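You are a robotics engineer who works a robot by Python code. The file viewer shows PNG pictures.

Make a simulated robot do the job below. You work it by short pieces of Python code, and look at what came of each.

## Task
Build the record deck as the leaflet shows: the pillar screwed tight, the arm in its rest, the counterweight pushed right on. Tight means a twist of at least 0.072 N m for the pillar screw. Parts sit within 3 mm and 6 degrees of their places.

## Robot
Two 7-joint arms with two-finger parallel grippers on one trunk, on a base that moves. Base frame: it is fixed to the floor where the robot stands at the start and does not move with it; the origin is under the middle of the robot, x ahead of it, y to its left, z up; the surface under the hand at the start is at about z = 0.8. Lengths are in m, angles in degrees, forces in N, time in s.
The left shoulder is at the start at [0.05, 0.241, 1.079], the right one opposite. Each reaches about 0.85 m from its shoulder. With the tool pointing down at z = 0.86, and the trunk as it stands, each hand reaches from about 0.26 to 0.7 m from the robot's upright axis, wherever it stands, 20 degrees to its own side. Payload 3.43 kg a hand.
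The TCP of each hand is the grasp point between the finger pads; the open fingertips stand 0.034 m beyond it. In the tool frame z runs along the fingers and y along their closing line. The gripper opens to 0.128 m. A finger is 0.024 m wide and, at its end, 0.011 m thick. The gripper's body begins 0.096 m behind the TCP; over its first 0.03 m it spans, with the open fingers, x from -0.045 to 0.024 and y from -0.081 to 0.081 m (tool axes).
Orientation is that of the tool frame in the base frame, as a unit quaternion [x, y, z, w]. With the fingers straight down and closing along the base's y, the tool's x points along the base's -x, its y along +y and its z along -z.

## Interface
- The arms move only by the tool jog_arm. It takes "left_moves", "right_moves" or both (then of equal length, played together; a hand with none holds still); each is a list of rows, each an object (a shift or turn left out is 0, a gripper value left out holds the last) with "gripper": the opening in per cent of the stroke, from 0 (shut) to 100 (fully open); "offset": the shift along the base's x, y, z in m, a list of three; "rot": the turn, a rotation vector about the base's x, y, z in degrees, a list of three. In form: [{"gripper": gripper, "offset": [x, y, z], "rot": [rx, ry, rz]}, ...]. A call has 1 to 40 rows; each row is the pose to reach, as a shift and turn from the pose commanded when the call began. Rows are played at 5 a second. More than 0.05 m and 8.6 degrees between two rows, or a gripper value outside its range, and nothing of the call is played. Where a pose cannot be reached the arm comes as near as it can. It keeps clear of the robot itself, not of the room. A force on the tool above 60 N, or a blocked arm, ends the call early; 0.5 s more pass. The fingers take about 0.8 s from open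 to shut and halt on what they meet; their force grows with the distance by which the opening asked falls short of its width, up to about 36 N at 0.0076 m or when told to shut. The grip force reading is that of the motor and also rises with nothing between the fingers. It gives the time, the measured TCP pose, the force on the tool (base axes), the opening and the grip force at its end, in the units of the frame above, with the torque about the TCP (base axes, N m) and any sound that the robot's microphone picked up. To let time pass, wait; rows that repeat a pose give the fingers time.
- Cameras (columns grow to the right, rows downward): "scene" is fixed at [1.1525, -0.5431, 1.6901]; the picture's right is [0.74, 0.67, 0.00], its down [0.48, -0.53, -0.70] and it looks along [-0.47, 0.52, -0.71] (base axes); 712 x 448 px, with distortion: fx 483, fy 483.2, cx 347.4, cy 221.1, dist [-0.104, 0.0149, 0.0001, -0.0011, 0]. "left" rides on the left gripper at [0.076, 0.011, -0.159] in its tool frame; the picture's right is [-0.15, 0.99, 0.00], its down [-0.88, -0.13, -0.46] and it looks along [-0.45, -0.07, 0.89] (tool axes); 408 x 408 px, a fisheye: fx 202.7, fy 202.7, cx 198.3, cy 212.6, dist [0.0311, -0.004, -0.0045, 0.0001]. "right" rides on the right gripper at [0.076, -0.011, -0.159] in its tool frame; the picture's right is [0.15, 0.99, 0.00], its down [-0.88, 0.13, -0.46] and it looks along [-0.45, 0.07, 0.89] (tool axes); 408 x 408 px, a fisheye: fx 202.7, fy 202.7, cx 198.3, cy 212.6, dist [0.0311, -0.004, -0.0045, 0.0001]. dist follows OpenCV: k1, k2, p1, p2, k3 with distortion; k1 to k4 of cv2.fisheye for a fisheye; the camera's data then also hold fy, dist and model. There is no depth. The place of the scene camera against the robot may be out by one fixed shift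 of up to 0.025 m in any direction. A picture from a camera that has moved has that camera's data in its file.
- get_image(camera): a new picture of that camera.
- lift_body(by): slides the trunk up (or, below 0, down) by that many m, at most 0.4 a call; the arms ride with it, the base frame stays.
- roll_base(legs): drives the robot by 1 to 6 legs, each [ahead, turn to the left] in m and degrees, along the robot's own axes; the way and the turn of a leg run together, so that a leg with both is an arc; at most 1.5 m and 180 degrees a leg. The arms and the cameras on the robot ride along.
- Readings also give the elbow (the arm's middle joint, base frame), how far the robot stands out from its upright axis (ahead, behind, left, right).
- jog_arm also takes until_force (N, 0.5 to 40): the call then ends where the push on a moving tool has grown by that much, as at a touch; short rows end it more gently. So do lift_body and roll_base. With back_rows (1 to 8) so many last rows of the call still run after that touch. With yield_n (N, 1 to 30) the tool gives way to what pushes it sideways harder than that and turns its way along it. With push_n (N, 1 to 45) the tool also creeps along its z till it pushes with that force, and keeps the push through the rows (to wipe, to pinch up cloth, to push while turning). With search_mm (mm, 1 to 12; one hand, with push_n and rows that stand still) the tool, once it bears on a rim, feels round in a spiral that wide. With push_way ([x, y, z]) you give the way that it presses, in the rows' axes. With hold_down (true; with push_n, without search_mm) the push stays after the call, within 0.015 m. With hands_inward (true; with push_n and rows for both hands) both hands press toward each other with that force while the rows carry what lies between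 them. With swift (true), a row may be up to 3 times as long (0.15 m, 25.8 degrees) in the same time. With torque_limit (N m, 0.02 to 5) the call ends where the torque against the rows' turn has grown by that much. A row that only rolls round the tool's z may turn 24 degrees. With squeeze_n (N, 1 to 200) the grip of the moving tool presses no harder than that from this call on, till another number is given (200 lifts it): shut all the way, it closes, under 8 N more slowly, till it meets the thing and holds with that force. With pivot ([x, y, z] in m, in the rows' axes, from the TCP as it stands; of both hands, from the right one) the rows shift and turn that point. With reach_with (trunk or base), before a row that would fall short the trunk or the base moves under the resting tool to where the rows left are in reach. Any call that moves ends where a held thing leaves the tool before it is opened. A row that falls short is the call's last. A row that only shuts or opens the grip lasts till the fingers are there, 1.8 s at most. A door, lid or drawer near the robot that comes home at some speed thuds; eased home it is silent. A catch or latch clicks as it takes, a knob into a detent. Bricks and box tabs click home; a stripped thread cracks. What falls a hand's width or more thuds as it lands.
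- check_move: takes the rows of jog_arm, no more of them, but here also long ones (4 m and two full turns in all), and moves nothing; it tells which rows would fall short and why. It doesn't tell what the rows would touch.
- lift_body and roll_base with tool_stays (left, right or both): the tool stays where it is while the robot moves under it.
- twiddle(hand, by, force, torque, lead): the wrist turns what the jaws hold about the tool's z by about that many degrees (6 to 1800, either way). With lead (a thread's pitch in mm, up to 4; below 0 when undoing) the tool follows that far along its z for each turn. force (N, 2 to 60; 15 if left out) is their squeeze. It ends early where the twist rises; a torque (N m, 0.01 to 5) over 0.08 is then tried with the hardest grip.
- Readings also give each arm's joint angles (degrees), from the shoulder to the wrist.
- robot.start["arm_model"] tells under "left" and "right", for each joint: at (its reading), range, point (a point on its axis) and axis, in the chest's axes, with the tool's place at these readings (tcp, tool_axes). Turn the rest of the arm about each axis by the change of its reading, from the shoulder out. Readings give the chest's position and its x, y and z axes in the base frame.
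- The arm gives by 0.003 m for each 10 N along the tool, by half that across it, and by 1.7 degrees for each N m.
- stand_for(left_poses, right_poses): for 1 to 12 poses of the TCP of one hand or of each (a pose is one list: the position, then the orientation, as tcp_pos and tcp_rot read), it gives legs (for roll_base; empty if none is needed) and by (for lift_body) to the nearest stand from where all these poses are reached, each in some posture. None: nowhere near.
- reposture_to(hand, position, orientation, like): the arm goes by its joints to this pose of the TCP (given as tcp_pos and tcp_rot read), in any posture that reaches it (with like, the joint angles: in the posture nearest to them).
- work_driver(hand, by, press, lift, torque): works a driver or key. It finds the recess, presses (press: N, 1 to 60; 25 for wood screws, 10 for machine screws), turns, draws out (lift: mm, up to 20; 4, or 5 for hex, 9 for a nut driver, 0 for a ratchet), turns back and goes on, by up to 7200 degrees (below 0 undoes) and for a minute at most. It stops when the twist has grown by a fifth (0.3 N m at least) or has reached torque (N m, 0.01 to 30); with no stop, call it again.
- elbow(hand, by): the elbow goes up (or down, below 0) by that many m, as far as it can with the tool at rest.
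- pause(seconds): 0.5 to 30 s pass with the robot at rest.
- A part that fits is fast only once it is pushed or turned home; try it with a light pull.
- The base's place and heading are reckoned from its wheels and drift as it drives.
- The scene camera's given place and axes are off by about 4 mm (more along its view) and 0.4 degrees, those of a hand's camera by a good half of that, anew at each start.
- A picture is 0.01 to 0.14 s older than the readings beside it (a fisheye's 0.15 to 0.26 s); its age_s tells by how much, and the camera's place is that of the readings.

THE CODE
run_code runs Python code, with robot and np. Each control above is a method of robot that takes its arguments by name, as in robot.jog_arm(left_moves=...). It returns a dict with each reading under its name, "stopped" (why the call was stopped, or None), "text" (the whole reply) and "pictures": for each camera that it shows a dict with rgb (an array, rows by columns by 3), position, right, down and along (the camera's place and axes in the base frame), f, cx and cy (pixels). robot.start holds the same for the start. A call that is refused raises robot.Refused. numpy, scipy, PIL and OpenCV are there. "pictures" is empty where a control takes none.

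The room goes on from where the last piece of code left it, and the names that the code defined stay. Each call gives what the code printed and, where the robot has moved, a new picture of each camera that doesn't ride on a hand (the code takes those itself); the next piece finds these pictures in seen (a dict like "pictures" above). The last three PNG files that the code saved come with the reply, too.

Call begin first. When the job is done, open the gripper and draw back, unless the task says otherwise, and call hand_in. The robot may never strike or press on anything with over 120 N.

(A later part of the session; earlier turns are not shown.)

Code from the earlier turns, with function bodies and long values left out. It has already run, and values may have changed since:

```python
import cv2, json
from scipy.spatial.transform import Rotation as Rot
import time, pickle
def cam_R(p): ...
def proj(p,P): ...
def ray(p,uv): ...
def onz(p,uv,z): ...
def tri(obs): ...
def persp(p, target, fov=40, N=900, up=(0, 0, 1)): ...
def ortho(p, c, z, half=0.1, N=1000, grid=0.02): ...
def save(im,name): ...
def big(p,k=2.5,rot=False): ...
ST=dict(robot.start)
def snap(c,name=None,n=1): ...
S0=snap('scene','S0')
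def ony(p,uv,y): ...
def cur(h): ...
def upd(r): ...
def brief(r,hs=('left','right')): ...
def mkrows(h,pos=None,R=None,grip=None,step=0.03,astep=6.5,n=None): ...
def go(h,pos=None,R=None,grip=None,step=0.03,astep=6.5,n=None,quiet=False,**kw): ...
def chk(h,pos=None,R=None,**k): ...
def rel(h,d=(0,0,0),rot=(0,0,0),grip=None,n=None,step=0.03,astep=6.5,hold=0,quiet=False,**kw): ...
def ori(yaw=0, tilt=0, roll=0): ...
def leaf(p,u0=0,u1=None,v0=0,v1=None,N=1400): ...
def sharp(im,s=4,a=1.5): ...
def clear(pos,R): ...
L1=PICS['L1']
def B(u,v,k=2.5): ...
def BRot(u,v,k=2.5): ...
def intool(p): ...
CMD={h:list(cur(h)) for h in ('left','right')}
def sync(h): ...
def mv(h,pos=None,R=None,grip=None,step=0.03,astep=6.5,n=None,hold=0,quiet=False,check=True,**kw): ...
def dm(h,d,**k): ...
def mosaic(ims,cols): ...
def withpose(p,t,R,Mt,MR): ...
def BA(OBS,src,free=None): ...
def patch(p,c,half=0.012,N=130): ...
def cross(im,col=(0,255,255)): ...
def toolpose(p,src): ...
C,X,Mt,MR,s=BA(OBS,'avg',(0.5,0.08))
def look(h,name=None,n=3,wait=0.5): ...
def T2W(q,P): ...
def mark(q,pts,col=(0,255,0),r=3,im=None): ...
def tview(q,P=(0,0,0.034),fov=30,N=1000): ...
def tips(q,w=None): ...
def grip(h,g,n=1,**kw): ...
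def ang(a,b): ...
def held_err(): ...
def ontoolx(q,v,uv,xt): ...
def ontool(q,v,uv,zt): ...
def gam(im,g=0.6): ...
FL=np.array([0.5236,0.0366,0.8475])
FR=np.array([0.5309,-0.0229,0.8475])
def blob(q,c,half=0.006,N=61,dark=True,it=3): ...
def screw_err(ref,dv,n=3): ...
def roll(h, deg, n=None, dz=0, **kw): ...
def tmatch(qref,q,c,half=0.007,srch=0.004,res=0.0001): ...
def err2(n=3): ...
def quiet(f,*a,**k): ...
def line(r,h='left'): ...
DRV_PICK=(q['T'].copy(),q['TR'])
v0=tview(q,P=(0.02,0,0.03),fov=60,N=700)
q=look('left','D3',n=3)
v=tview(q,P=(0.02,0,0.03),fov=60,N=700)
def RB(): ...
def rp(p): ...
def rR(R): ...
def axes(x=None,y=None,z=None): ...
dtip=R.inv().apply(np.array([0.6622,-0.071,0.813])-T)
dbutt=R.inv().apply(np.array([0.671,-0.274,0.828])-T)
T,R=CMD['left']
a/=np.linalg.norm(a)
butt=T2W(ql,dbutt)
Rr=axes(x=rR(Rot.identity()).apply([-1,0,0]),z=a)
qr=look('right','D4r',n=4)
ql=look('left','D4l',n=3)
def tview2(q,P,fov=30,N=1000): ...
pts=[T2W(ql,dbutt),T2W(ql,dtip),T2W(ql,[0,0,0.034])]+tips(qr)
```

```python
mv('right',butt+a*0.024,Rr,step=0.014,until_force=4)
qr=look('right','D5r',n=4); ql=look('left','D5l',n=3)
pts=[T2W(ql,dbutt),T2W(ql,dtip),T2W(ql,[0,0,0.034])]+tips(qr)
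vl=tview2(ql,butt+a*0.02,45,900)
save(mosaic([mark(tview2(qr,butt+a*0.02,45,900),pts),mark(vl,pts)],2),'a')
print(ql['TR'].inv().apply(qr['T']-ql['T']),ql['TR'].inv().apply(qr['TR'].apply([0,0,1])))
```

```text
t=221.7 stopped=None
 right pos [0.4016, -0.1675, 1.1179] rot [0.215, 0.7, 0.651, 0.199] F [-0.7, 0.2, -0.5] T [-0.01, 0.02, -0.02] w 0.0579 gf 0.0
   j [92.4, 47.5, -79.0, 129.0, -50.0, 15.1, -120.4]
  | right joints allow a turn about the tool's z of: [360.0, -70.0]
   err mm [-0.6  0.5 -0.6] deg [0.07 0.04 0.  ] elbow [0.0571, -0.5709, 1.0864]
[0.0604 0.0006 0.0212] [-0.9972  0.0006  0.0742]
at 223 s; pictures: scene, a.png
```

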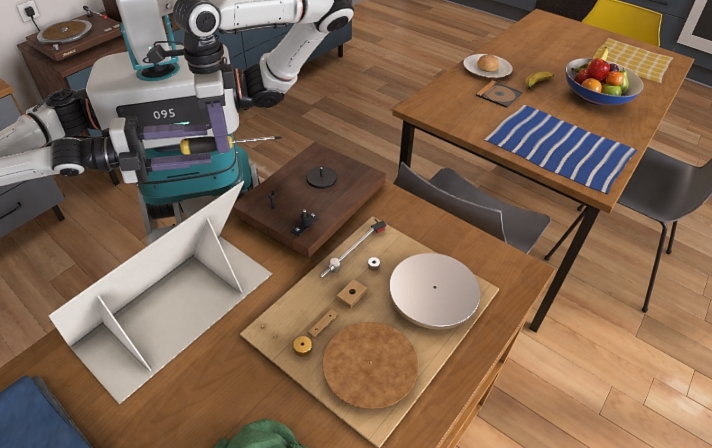

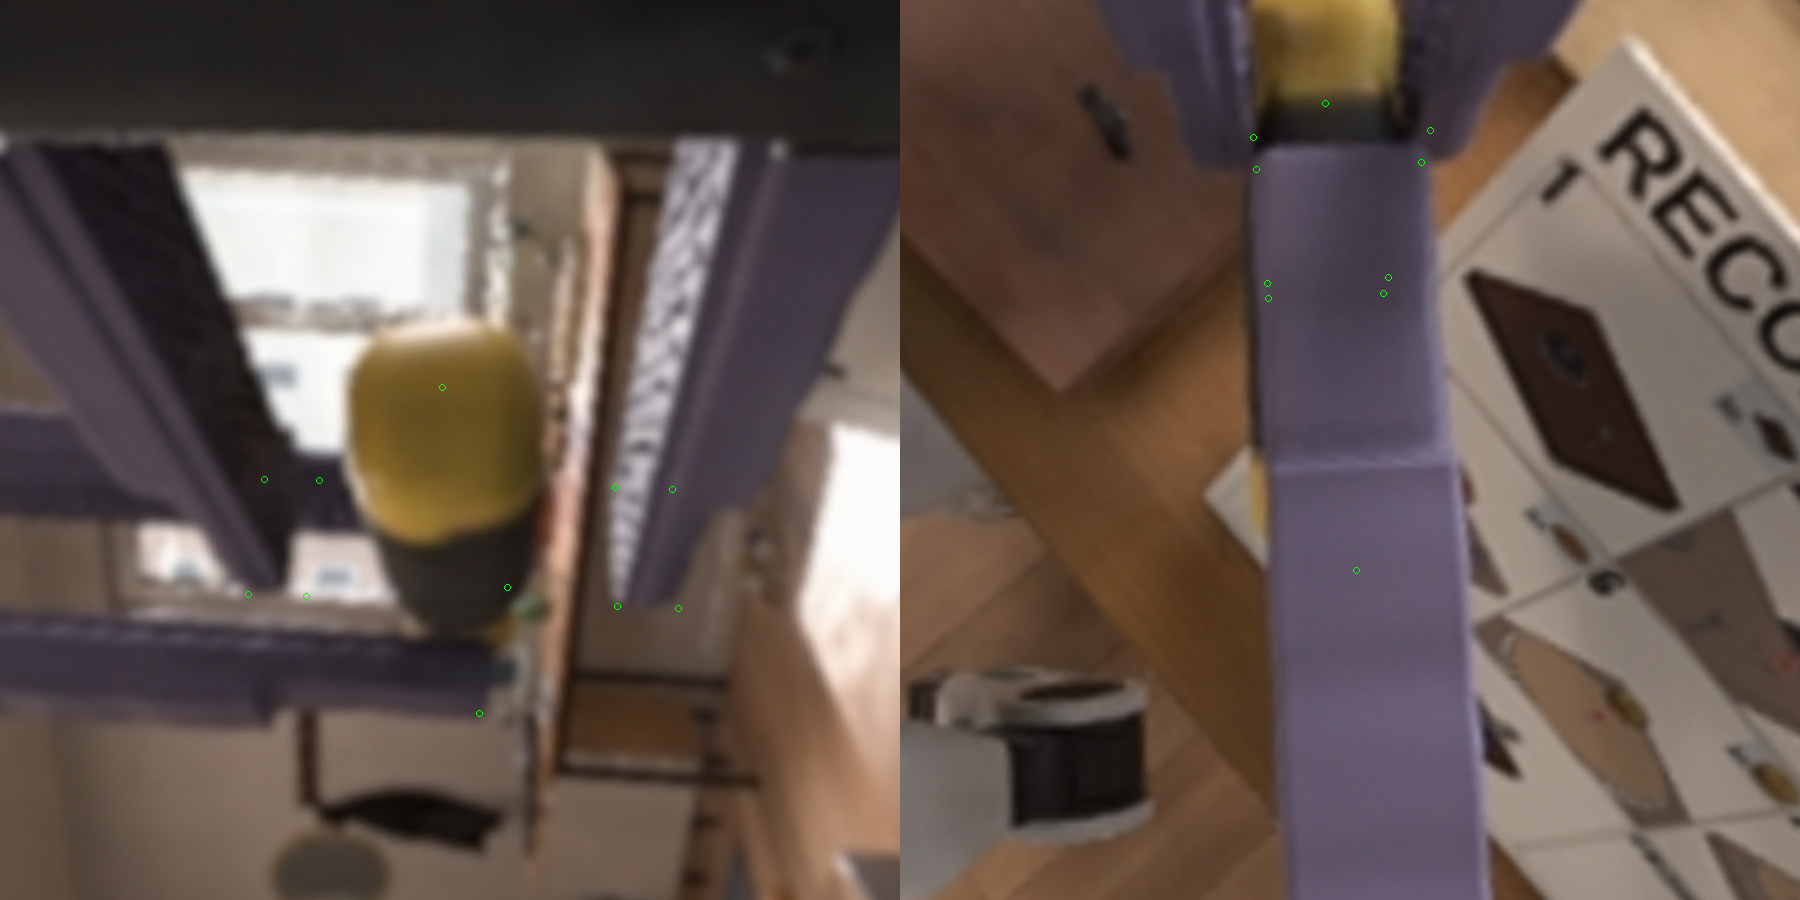

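```python
def plane_view(q,o,ex,ey,W_,H_,res=0.0002):
    # image with centre o, right = ex, down = ey
    nx=int(W_/res)|1; ny=int(H_/res)|1
    U,V=np.meshgrid((np.arange(nx)-(nx-1)/2)*res,(np.arange(ny)-(ny-1)/2)*res)
    P=np.array(o)+U[...,None]*np.array(ex)+V[...,None]*np.array(ey)
    m=proj(q,P).astype(np.float32); return cv2.remap(q['rgb'],m[...,0],m[...,1],cv2.INTER_CUBIC)
def axisline(im):
    im=im.copy(); n=im.shape[0]//2; im[n,::4]=(0,255,0); return im
ims=[]
for k in ('D3','D4l'):
    q=C[k]; al=q['TR'].apply(dtip-dbutt); al/=np.linalg.norm(al)
    ims.append(axisline(plane_view(q,T2W(q,(dtip+dbutt)/2),al,q['TR'].apply([0,1,0]),0.23,0.06,0.00015)))
save(mosaic(ims,1),'a')
```

```text
at 223 s; pictures: a.png
```

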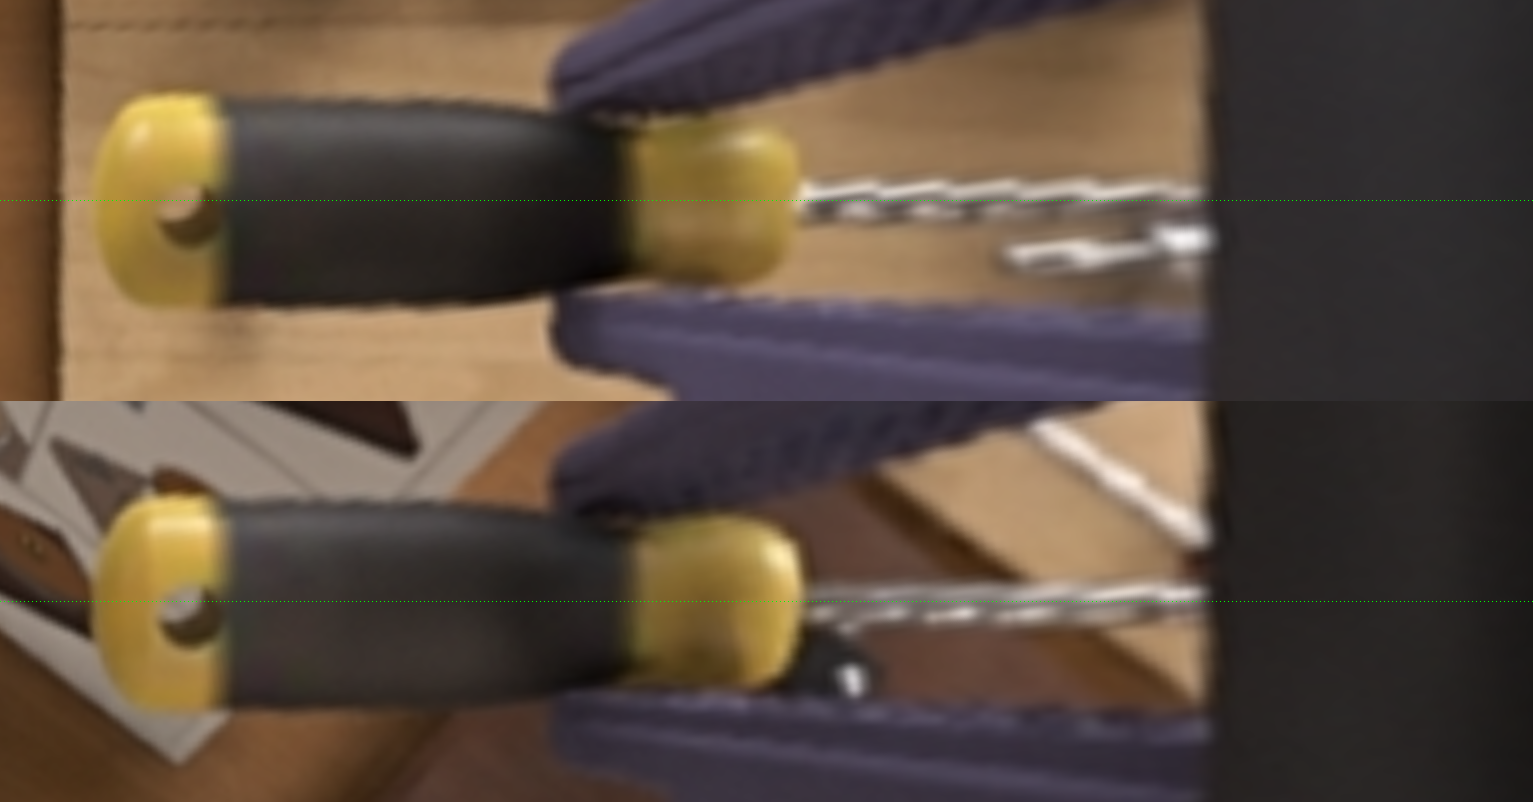

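```python
grip('right',0,squeeze_n=20)
print(ST['left_force'],ST['left_torque'])
qr=look('right',n=1); ql=look('left',n=1); HAND_REL=(qr['TR'].inv().apply(ql['T']-qr['T']),qr['TR'].inv()*ql['TR']); HO=(CMD['left'][0].copy(),CMD['left'][1],CMD['right'][0].copy(),CMD['right'][1])
grip('left',45)
grip('right',0,squeeze_n=200,n=3)
dm('left',[0,0,0.05],step=0.012,until_force=4,quiet=True)
dm('left',a*0.10,quiet=True)
qr=look('right','D6r',n=4); ql=look('left','D6l',n=4)
save(mosaic([axisline(plane_view(ql,T2W(qr,[0,0,0.08]),qr['TR'].apply([0,0,1]),qr['TR'].apply([1,0,0]),0.24,0.06,0.00016)),
 axisline(plane_view(qr,T2W(qr,[0,0,0.08]),qr['TR'].apply([0,0,1]),qr['TR'].apply([0,1,0]),0.24,0.06,0.00016))],1),'a')
```

```text
t=224.6 stopped=None
 right pos [0.4016, -0.1678, 1.118] rot [0.215, 0.7, 0.651, 0.199] F [-0.4, -0.8, 0.5] T [-0.01, -0.05, 0.05] w 0.0291 gf 18.0
   j [92.4, 47.5, -79.0, 129.0, -49.9, 15.2, -120.4]
  | right joints allow a turn about the tool's z of: [360.0, -70.0]
[0.2, 0.3, -0.3] [-0.08, 0.0, -0.05]
t=226.4 stopped=None
 left pos [0.4359, -0.1185, 1.1388] rot [-0.469, 0.883, 0.001, 0.0] F [-0.5, 0.7, -0.3] T [-0.01, 0.06, -0.04] w 0.0581 gf 0.1
   j [151.7, 31.2, -109.2, 98.3, -37.1, 99.4, -27.6]
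  | left joints allow a turn about the tool's z of: [160.0, -210.0]
t=227.1 stopped=None
 right pos [0.4009, -0.1678, 1.1186] rot [0.215, 0.701, 0.65, 0.199] F [0.3, 1.1, -0.3] T [-0.04, 0.02, 0.01] w 0.0285 gf 35.3
   j [92.8, 47.5, -79.1, 128.9, -49.9, 15.4, -120.1]
  | right joints allow a turn about the tool's z of: [360.0, -70.0]
at 232 s; pictures: scene, a.png
```

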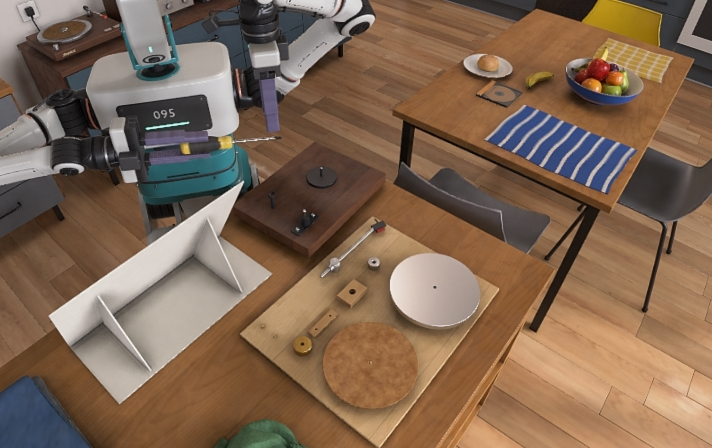

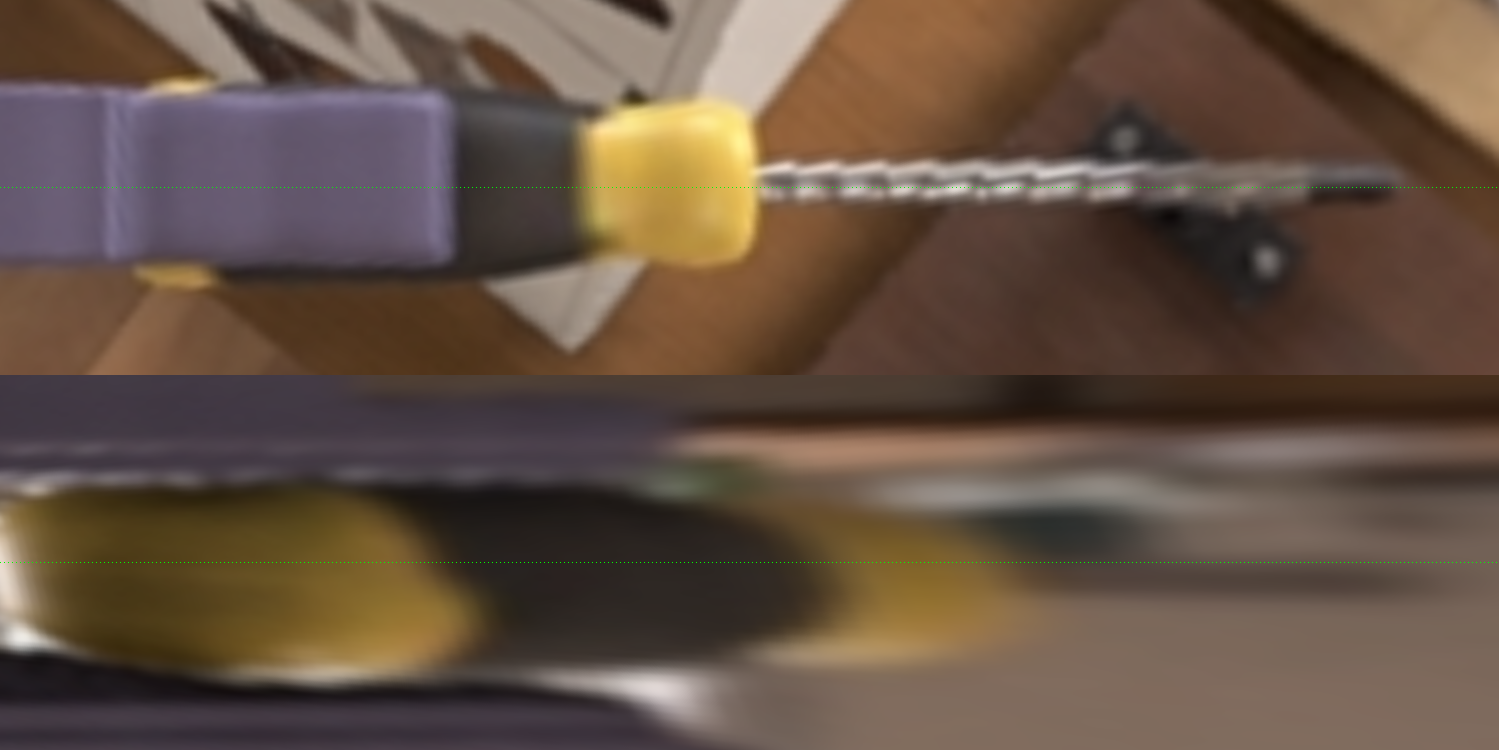

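```python
mv('left',rp([0.34,0.32,1.12]),rR(ori(20,0)),quiet=True)
mv('right',rp([0.30,-0.06,1.14]),Rr,quiet=True)
mv('right',rp([0.30,-0.10,1.12]),rR(ori(0,0)))
r=robot.lift_body(by=0.08); upd(r)
r=robot.roll_base(legs=[[0,30]]); upd(r); brief(r); sync('left'); sync('right')
print(r['robot x, y, heading'],r['chest position'],r['left_elbow'],r['right_elbow'])
```

```text
t=239.3 stopped=None
 right pos [0.2817, -0.2891, 1.119] rot [0.294, 0.956, -0.001, 0.0] F [0.4, -0.1, -1.0] T [0.01, 0.02, -0.02] w 0.0285 gf 35.5
   j [129.0, 29.6, -78.5, 104.7, -47.4, 107.9, -94.3]
  | right joints allow a turn about the tool's z of: [290.0, -80.0]
   err mm [-0.  -0.8 -1. ] deg [-0.11  0.03  0.01] elbow [0.0928, -0.4998, 1.2524]
t=242.8 stopped=None
 left pos [0.4521, 0.2559, 1.1995] rot [-0.137, 0.991, 0.002, 0.001] F [0.2, 1.2, -0.1] T [0.01, -0.01, 0.01] w 0.0581 gf 0.0
   j [149.8, 59.6, -110.1, 102.1, -53.8, 115.2, -114.6]
 right pos [0.3807, -0.1591, 1.1991] rot [0.037, 0.999, 0.0, 0.001] F [0.5, 0.3, -1.0] T [0.01, -0.01, 0.01] w 0.0285 gf 34.8
   j [129.2, 29.7, -78.8, 104.7, -47.2, 107.7, -94.6]
[0.0871, -0.0383, -4.4] [0.0879, -0.0396, 1.1525] [0.2676, 0.4473, 1.2962] [0.3225, -0.4366, 1.33]
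at 243 s; pictures: scene
```

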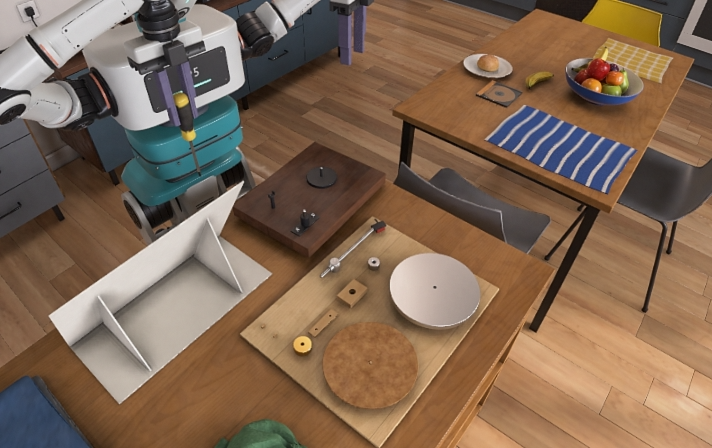

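```python
print('chair',tri([(L1,BRot(137,720)),(S0,(401,163))]),tri([(L1,BRot(195,470)),(S0,(502,211))]))
mv('right',[0.40,0.0,1.19],ori(0,0),quiet=True)
mv('right',[0.524,0.037,1.13],ori(0,0))
for yaw,tilt,roll_ in [(-90,65,0),(-70,65,0),(-60,60,0),(-90,65,180)]:
    print(yaw,tilt,roll_); 
    R=ori(yaw,tilt,roll_); pos=np.array([0.524,0.037,0.885])-R.apply([0,0,0.11])
    print(pos); chk('left',pos,R)
```

```text
chair (array([0.5216, 0.3916, 0.8083]), [array([-1.1, -0.4]), array([ 0.5, -0.6])]) (array([0.8296, 0.4477, 0.7569]), [array([3.3, 1.6]), array([-2.4,  3.3])])
Traceback (most recent call last):
  File "code52", line 3, in <module>
    mv('right',[0.40,0.0,1.19],ori(0,0),quiet=True)
    ~~^^^^^^^^^^^^^^^^^^^^^^^^^^^^^^^^^^^^^^^^^^^^^
  File "code15", line 18, in mv
    if 'every row is in reach' not in t: raise Exception(t)
                                         ^^^^^^^^^^^^^^^^^^
Exception: right hand would fall short: row 4, 5, 6 (row 4: the arm would meet the robot's body; short by 0.021 m and 1.0 degrees; another posture of the arm reaches the last pose; with reach_with the robot looks for a place from which the rows are in reach)
at 243 s; pictures: scene
```

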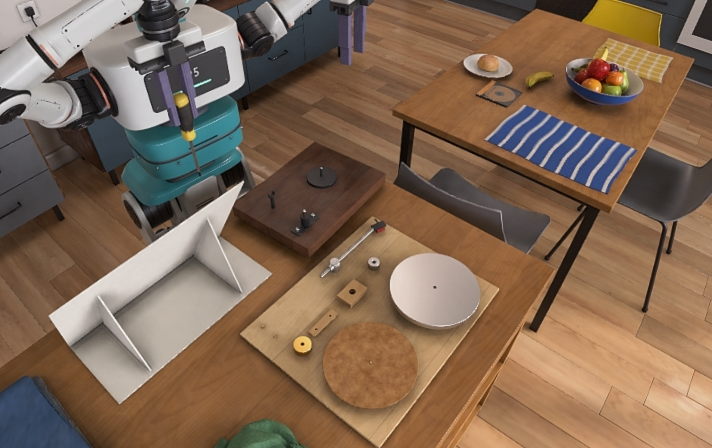

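```python
mv('left',[0.48,0.33,1.12],ori(0,10),quiet=True,grip=100)
mv('right',[0.445,-0.04,1.19],ori(0,0),quiet=True)
mv('right',[0.524,0.037,1.13],ori(0,0))
for yaw,tilt,roll_ in [(-90,65,0),(-70,65,0),(-60,60,0),(-90,65,180)]:
    print(yaw,tilt,roll_); 
    R=ori(yaw,tilt,roll_); pos=np.array([0.524,0.037,0.885])-R.apply([0,0,0.11])
    print(pos); chk('left',pos,R)
```

```text
t=247.1 stopped=None
 right pos [0.5229, 0.0376, 1.1291] rot [-0.001, 1.0, 0.001, -0.001] F [0.6, 0.8, -0.9] T [0.03, -0.04, 0.02] w 0.0285 gf 35.2
   j [120.0, -11.4, -90.9, 55.6, -61.5, 100.5, -114.9]
  | right joints allow a turn about the tool's z of: [120.0, -60.0]
   err mm [-1.1  0.6 -0.9] deg [0.11 0.11 0.11] elbow [0.3881, -0.2232, 1.2992]
-90 65 0
[0.524  0.1367 0.9315]
left hand would fall short: row 7, 8, 9, 10, 11, 12, 13, 14, 15, 16 (row 7: joint 7 at its end (1 is at the shoulder); short by 0.016 m and 6.0 degrees; another posture of the arm reaches the last pose; with reach_with the robot looks for a place from which the rows are in reach)
-70 65 0
[0.4899 0.1307 0.9315]
left hand would fall short: row 8, 9, 10, 11, 12, 13, 14 (row 8: joint 7 at its end (1 is at the shoulder); short by 0.014 m and 5.0 degrees; another posture of the arm reaches the last pose; with reach_with the robot looks for a place from which the rows are in reach)
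-60 60 0
[0.4764 0.1195 0.94  ]
left hand would fall short: row 9, 10, 11, 12 (row 9: joint 4, 7 at its end (1 is at the shoulder); short by 0.02 m and 6.0 degrees; another posture of the arm reaches the last pose; with reach_with the robot looks for a place from which the rows are in reach)
-90 65 180
[0.524  0.1367 0.9315]
every row is in reach
at 247 s; pictures: scene
```

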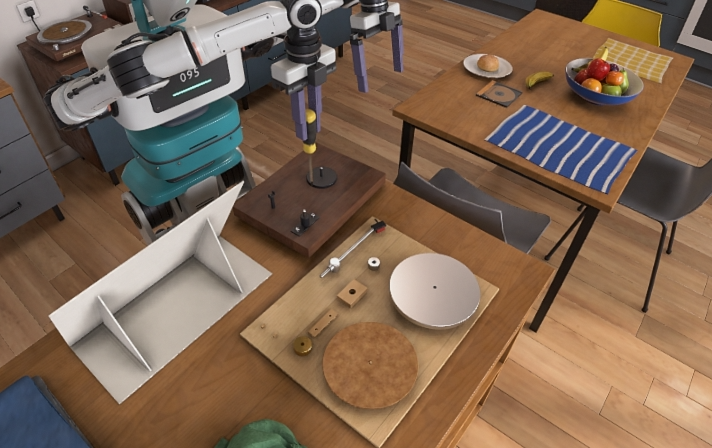

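```python
R=ori(-90,78,180)
mv('left',[0.54,0.22,1.0],R,grip=70,quiet=True)
mv('left',[0.538,0.112,0.907],R,step=0.02)
mv('right',[0.524,0.037,1.07],ori(0,0),step=0.015,until_force=3)
ql=look('left','E1l',n=4); qr=look('right','E1r',n=4)
TIPR=np.array([-0.0006,0,0.1843])
pts=[FL+[0,0,0.0085],FR+[0,0,0.0085],T2W(qr,TIPR),(FL+FR)/2+[0,0,0.044]]
vl=persp(ql,FL+[0,0,0.02],30,900); vr=tview2(qr,FL+[0,0,0.01],22,900)
for v in (vl,vr): v['rgb']=gam(v['rgb'],0.7)
save(mosaic([mark(vl,pts),mark(vr,pts)],2),'a')
```

```text
t=253.5 stopped=None
 left pos [0.5372, 0.1123, 0.9073] rot [0.55, -0.55, 0.443, 0.445] F [0.1, -0.1, -0.3] T [0.01, 0.0, -0.02] w 0.0901 gf 0.1
   j [84.1, 65.0, -119.4, 91.6, 4.8, 56.4, -123.7]
  | left joints allow a turn about the tool's z of: [60.0, -310.0]
   err mm [-0.8  0.3  0.3] deg [ 0.17  0.13 -0.1 ] elbow [0.3213, 0.4577, 1.1304]
t=256.4 stopped=None
 right pos [0.5227, 0.0377, 1.0698] rot [-0.001, 1.0, 0.001, -0.001] F [0.2, 1.2, -0.2] T [-0.02, 0.01, -0.02] w 0.0285 gf 35.0
   j [115.9, -9.0, -95.4, 64.5, -62.8, 92.7, -111.3]
  | right joints allow a turn about the tool's z of: [160.0, -60.0]
   err mm [-1.3  0.7 -0.2] deg [0.11 0.11 0.11] elbow [0.3961, -0.2366, 1.2815]
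at 257 s; pictures: scene, a.png
```

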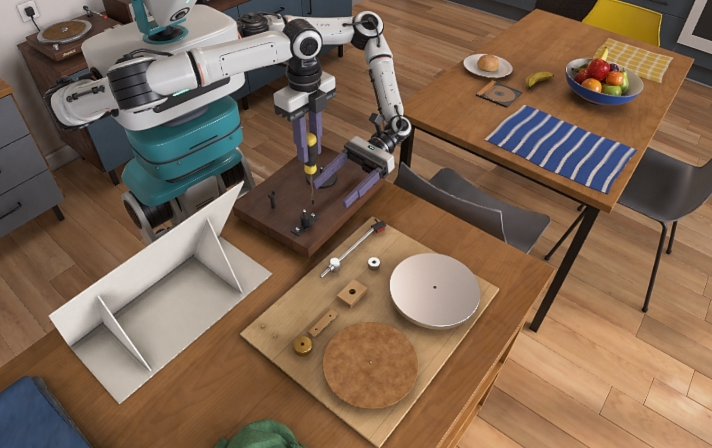

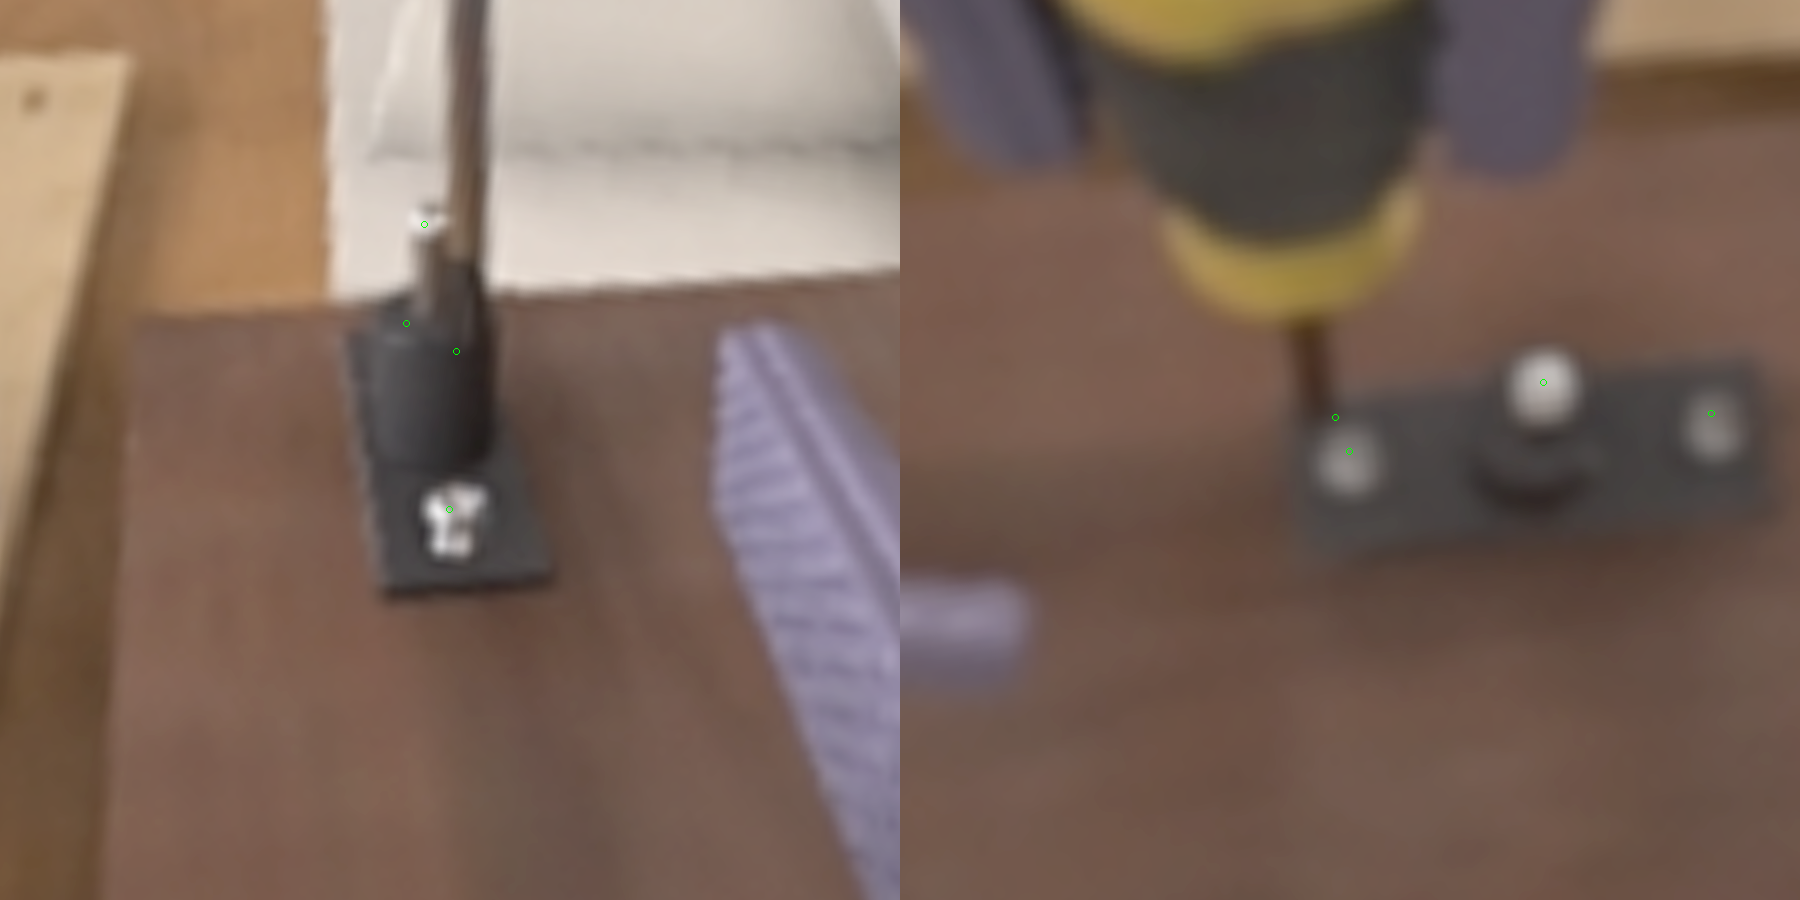

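```python
dm('right',[0.001,-0.0035,-0.023],step=0.006,until_force=3)
def both(c,name=None,fl=16,fr=12,pts=()):
    ql=look('left',name and name+'l',n=4); qr=look('right',name and name+'r',n=4,wait=0)
    pts=list(pts)+[c,T2W(qr,TIPR)]
    vl=persp(ql,c+[0,0,0.004],fl,800); vr=tview2(qr,c,fr,800)
    for v in (vl,vr): v['rgb']=gam(v['rgb'],0.6)
    save(mosaic([mark(vl,pts),mark(vr,pts)],2),'a'); return ql,qr,vl,vr
ql,qr,vl,vr=both(FL+[0,0,0.0085],'E2')
```

```text
t=258.9 stopped=None
 right pos [0.5237, 0.0337, 1.0482] rot [-0.002, 1.0, 0.001, -0.001] F [-0.2, 0.2, -0.3] T [0.03, -0.02, 0.01] w 0.0285 gf 35.1
   j [114.0, -7.9, -96.6, 67.4, -64.3, 90.2, -110.5]
  | right joints allow a turn about the tool's z of: [170.0, -60.0]
   err mm [-1.3  0.2  1.2] deg [0.11 0.11 0.23] elbow [0.4048, -0.2392, 1.2713]
at 259 s; pictures: scene, a.png
```

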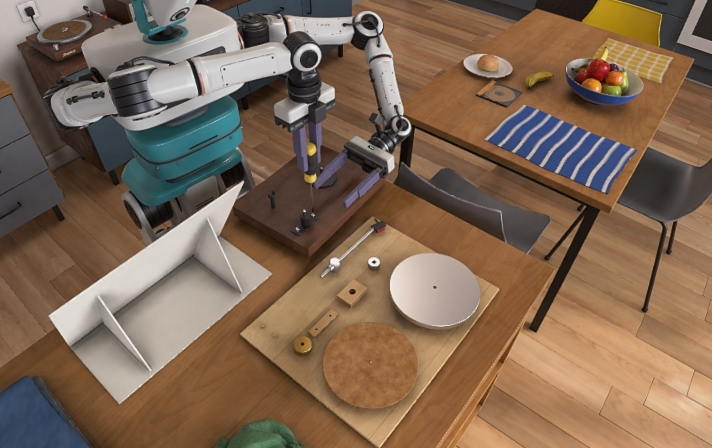

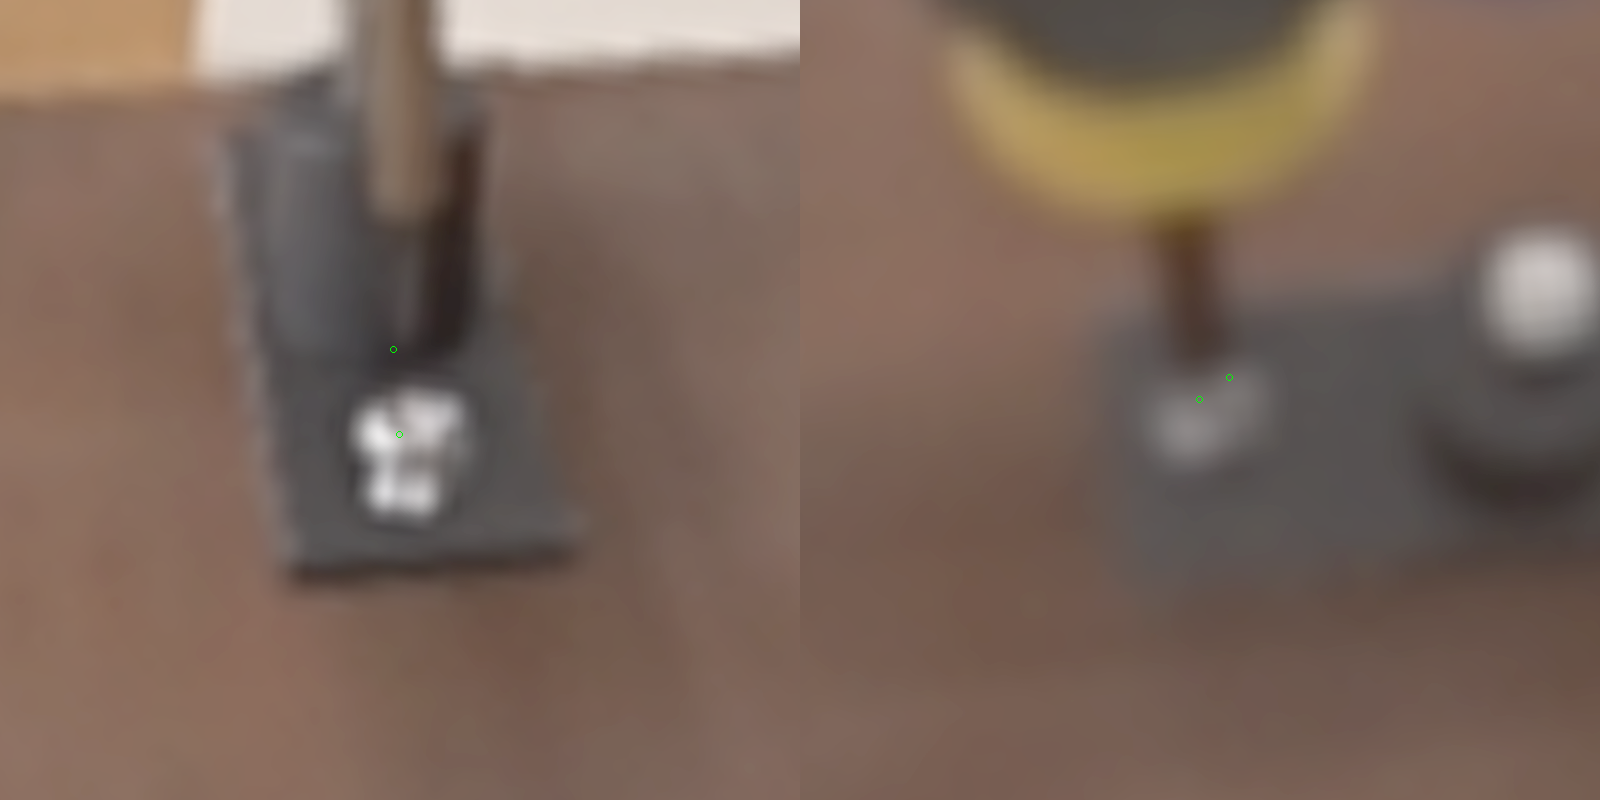

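```python
t0=time.time()
r=robot.work_driver(hand='right',by=720,press=10,lift=4,torque=0.1); upd(r); sync('right'); brief(r,('right',)); print(time.time()-t0)
print([k for k in r if k not in robot.start])
ql,qr,vl,vr=both(FL+[0,0,0.0085],'E3')
```

```text
t=316.2 stopped=None
 right pos [0.5235, 0.0353, 1.0412] rot [0.91, 0.416, -0.003, -0.004] F [-0.1, -0.3, -1.2] T [0.01, 0.0, 0.02] w 0.0284 gf 34.7
   j [112.2, -7.8, -96.1, 67.6, -65.7, 90.2, 21.0]
  | turned: 593.0
102.16493797302246
['turned']
at 317 s; pictures: scene, a.png
```

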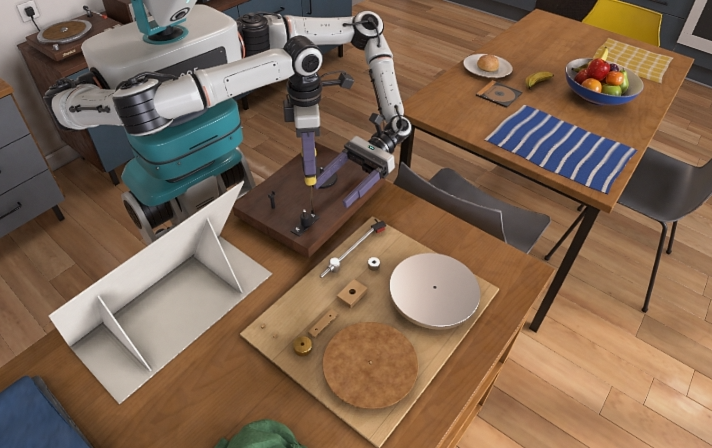

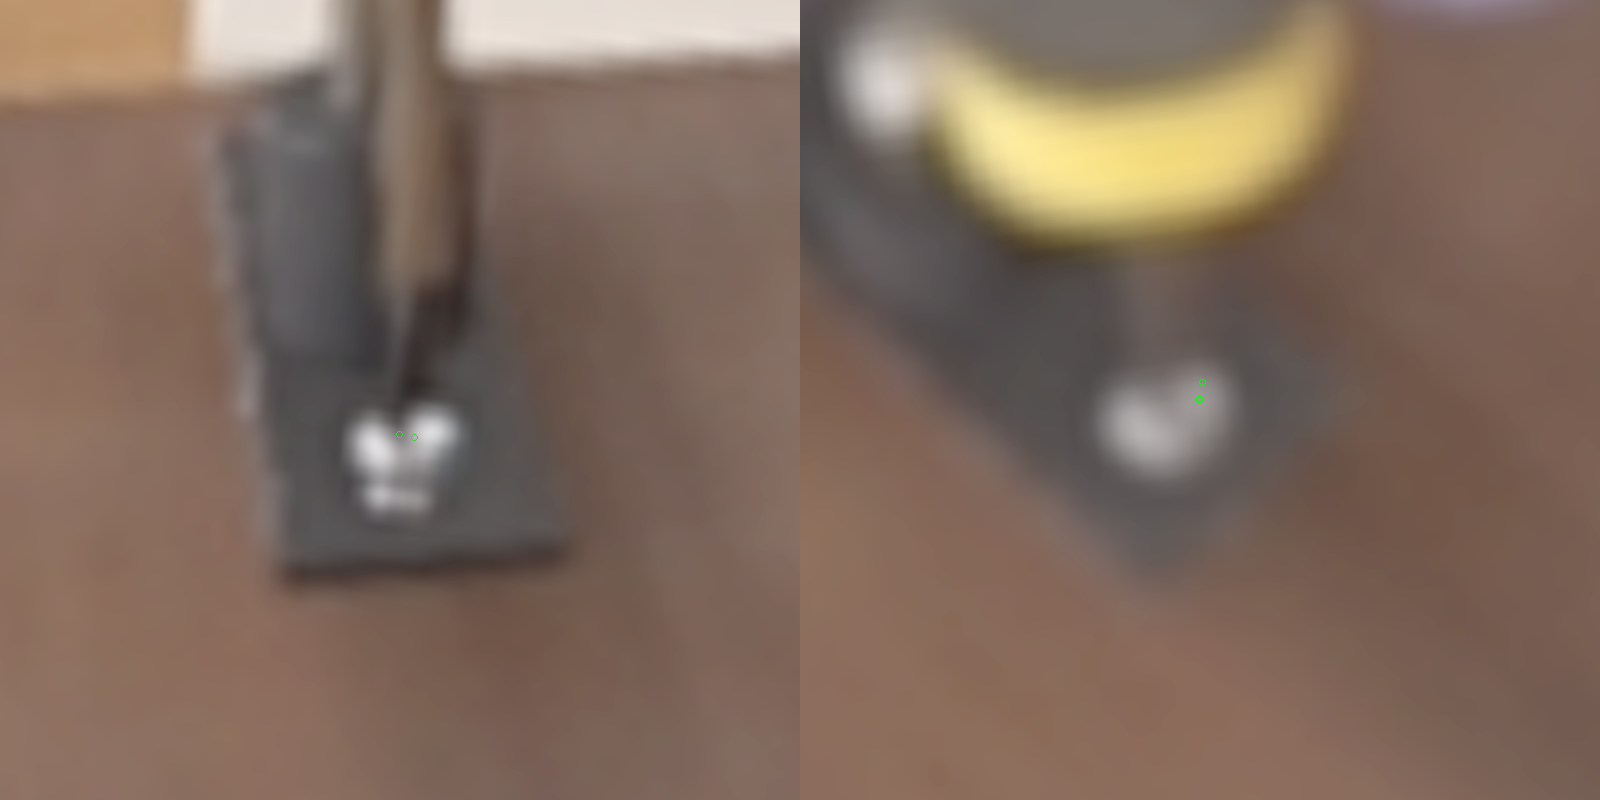

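```python
r=robot.work_driver(hand='right',by=1800,press=10,lift=4,torque=0.1); upd(r); sync('right'); brief(r,('right',))
ql,qr,vl,vr=both(FL+[0,0,0.0085],'E4')
```

```text
t=363.6 stopped=None
 right pos [0.5228, 0.0343, 1.0383] rot [0.788, -0.616, 0.0, -0.002] F [-0.1, -0.1, -1.9] T [-0.01, -0.01, -0.01] w 0.0284 gf 35.2
   j [111.5, -7.5, -94.8, 68.7, -67.6, 90.7, 147.3]
  | turned: 706.0
at 364 s; pictures: scene, a.png
```

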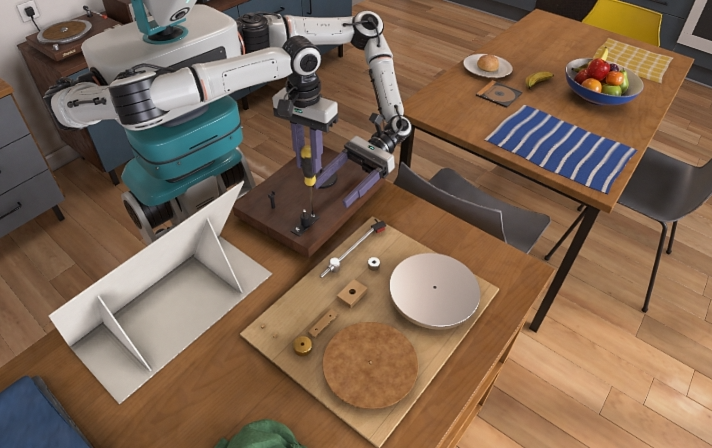

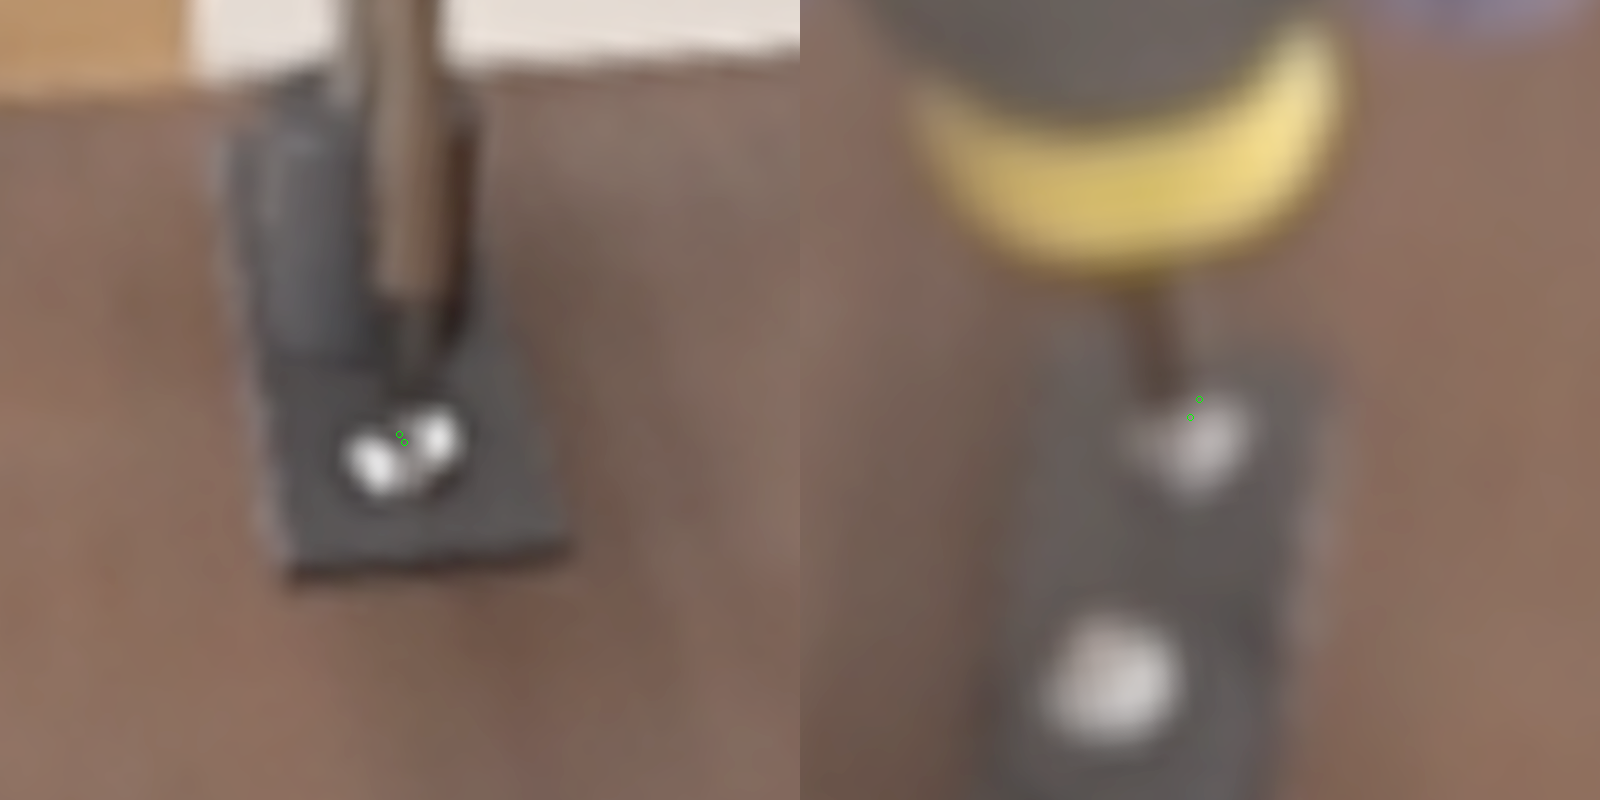

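```python
r=robot.work_driver(hand='right',by=1800,press=10,lift=4,torque=0.1); upd(r); sync('right'); brief(r,('right',))
ql,qr,vl,vr=both(FL+[0,0,0.0085],'E5')
```

```text
t=388.0 stopped=the twist has grown
 right pos [0.522, 0.0328, 1.0327] rot [0.877, -0.481, 0.001, -0.005] F [0.5, -1.1, -0.6] T [0.04, 0.03, -0.03] w 0.0284 gf 34.8
   j [109.5, -7.0, -93.6, 69.9, -70.0, 90.6, 129.6]
  | turned: 504.0
  | stopped: the twist has grown
at 388 s; pictures: scene, a.png
```

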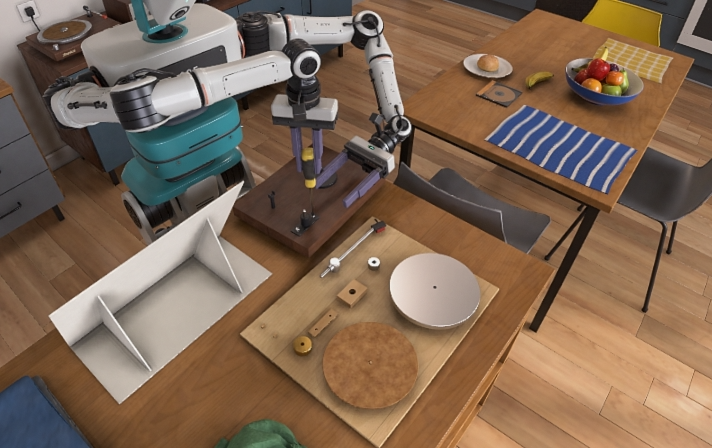

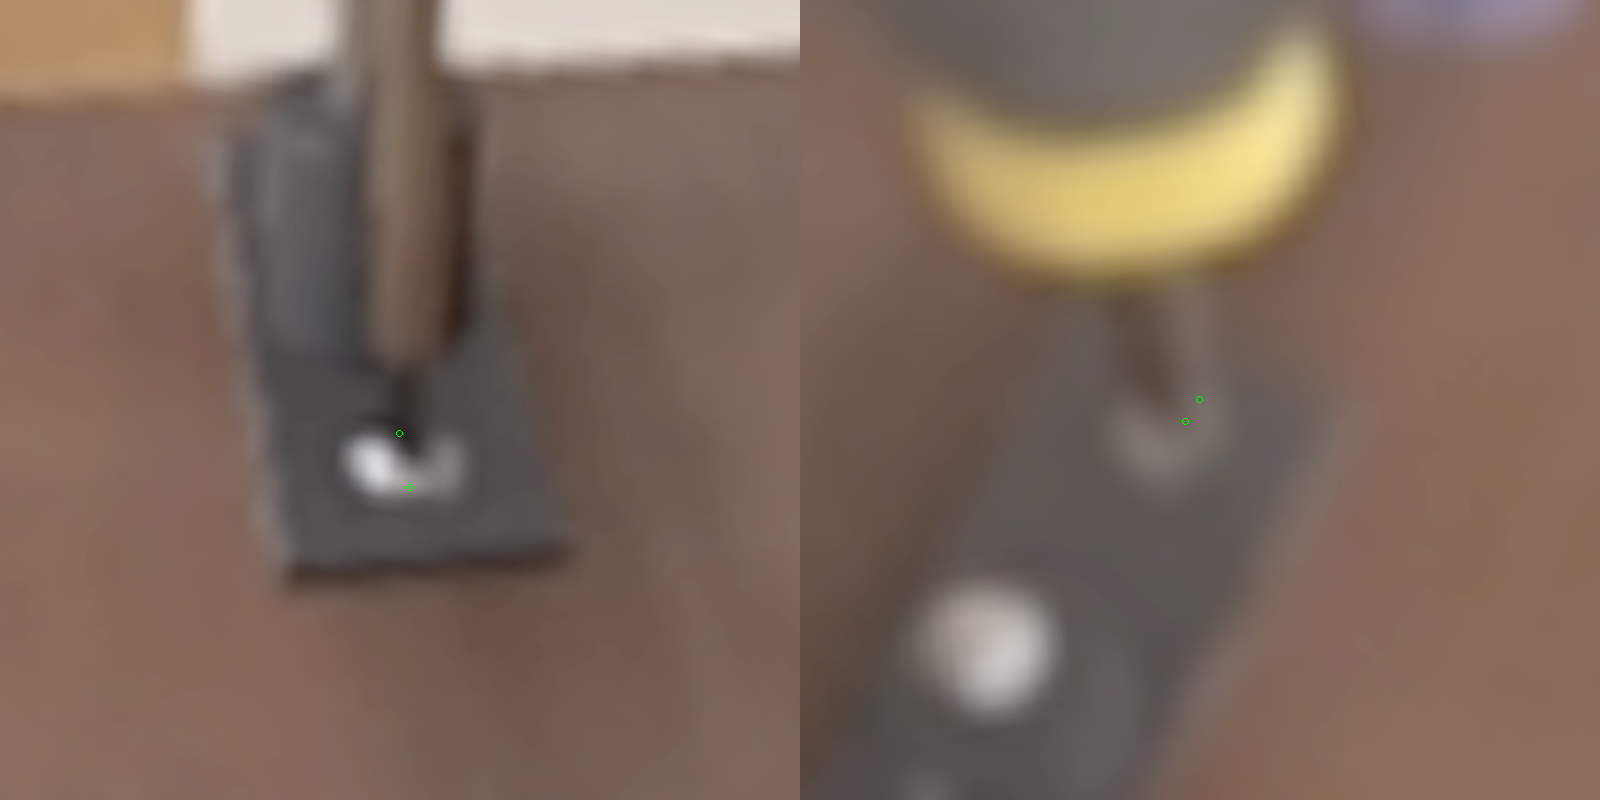

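```python
def ft(h,n=10):
    F=[];Tq=[]
    for i in range(n):
        r=robot.pause(seconds=0.5); F.append(r[h+'_force']); Tq.append(r[h+'_torque'])
        ex=[l for l in r['text'].split('\n') if any(w in l for w in('sound','heard','crack','click','thud'))]
        if ex: print(ex)
    upd(r); return np.mean(F,0),np.mean(Tq,0),np.std(Tq,0)/np.sqrt(n)
def twist(h='right',n=10):
    F,Tq,se=ft(h,n); z=cur(h)[1].apply([0,0,1]); print('F',F.round(1),'T',Tq.round(3),'twist %.3f +- %.3f'%(-Tq@z,se[2]),'j7',ST[h+'_joint angles'][6],'z',ST[h+'_tcp_pos'][2]); return -Tq@z
twist()
quiet(dm,'right',[0,0,-0.003],step=0.001); twist()
for i in range(8):
    r=quiet(roll,'right',2,n=2); print(r['stopped'],[l for l in r['text'].split('\n') if not l.startswith(('left','right','time','trunk','robot','stands','chest'))],end=' '); tw=twist(n=8)
    if tw>0.085: break
```

```text
F [-0.1  0.2 -0.3] T [-0.005 -0.005  0.007] twist 0.007 +- 0.004 j7 129.6 z 1.0327
F [-0.5 -0.6  6.4] T [-0.108  0.082 -0.008] twist -0.008 +- 0.009 j7 129.3 z 1.0313
None [] F [-0.5 -0.   6. ] T [-0.065  0.056  0.025] twist 0.025 +- 0.007 j7 131.6 z 1.0314
None [] F [-0.2 -0.3  6. ] T [-0.054  0.012  0.036] twist 0.037 +- 0.013 j7 134.0 z 1.0314
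None [] F [-0.2 -0.4  5.8] T [-0.039  0.048  0.035] twist 0.035 +- 0.007 j7 135.4 z 1.0333
None [] F [ 0.1 -0.4  5.5] T [-0.055  0.051  0.026] twist 0.026 +- 0.008 j7 137.4 z 1.0322
None [] F [-0.  -0.2  5.9] T [-0.032  0.02   0.031] twist 0.031 +- 0.007 j7 139.4 z 1.0324
None [] F [-0.5 -0.1  6. ] T [0.009 0.089 0.024] twist 0.023 +- 0.011 j7 141.2 z 1.0317
None [] F [-0.6 -0.4  6.7] T [-0.066  0.039  0.042] twist 0.043 +- 0.007 j7 143.7 z 1.0323
None [] F [-0.3 -0.2  5.4] T [-0.048  0.046  0.048] twist 0.047 +- 0.010 j7 145.1 z 1.0321
at 440 s; pictures: scene
```

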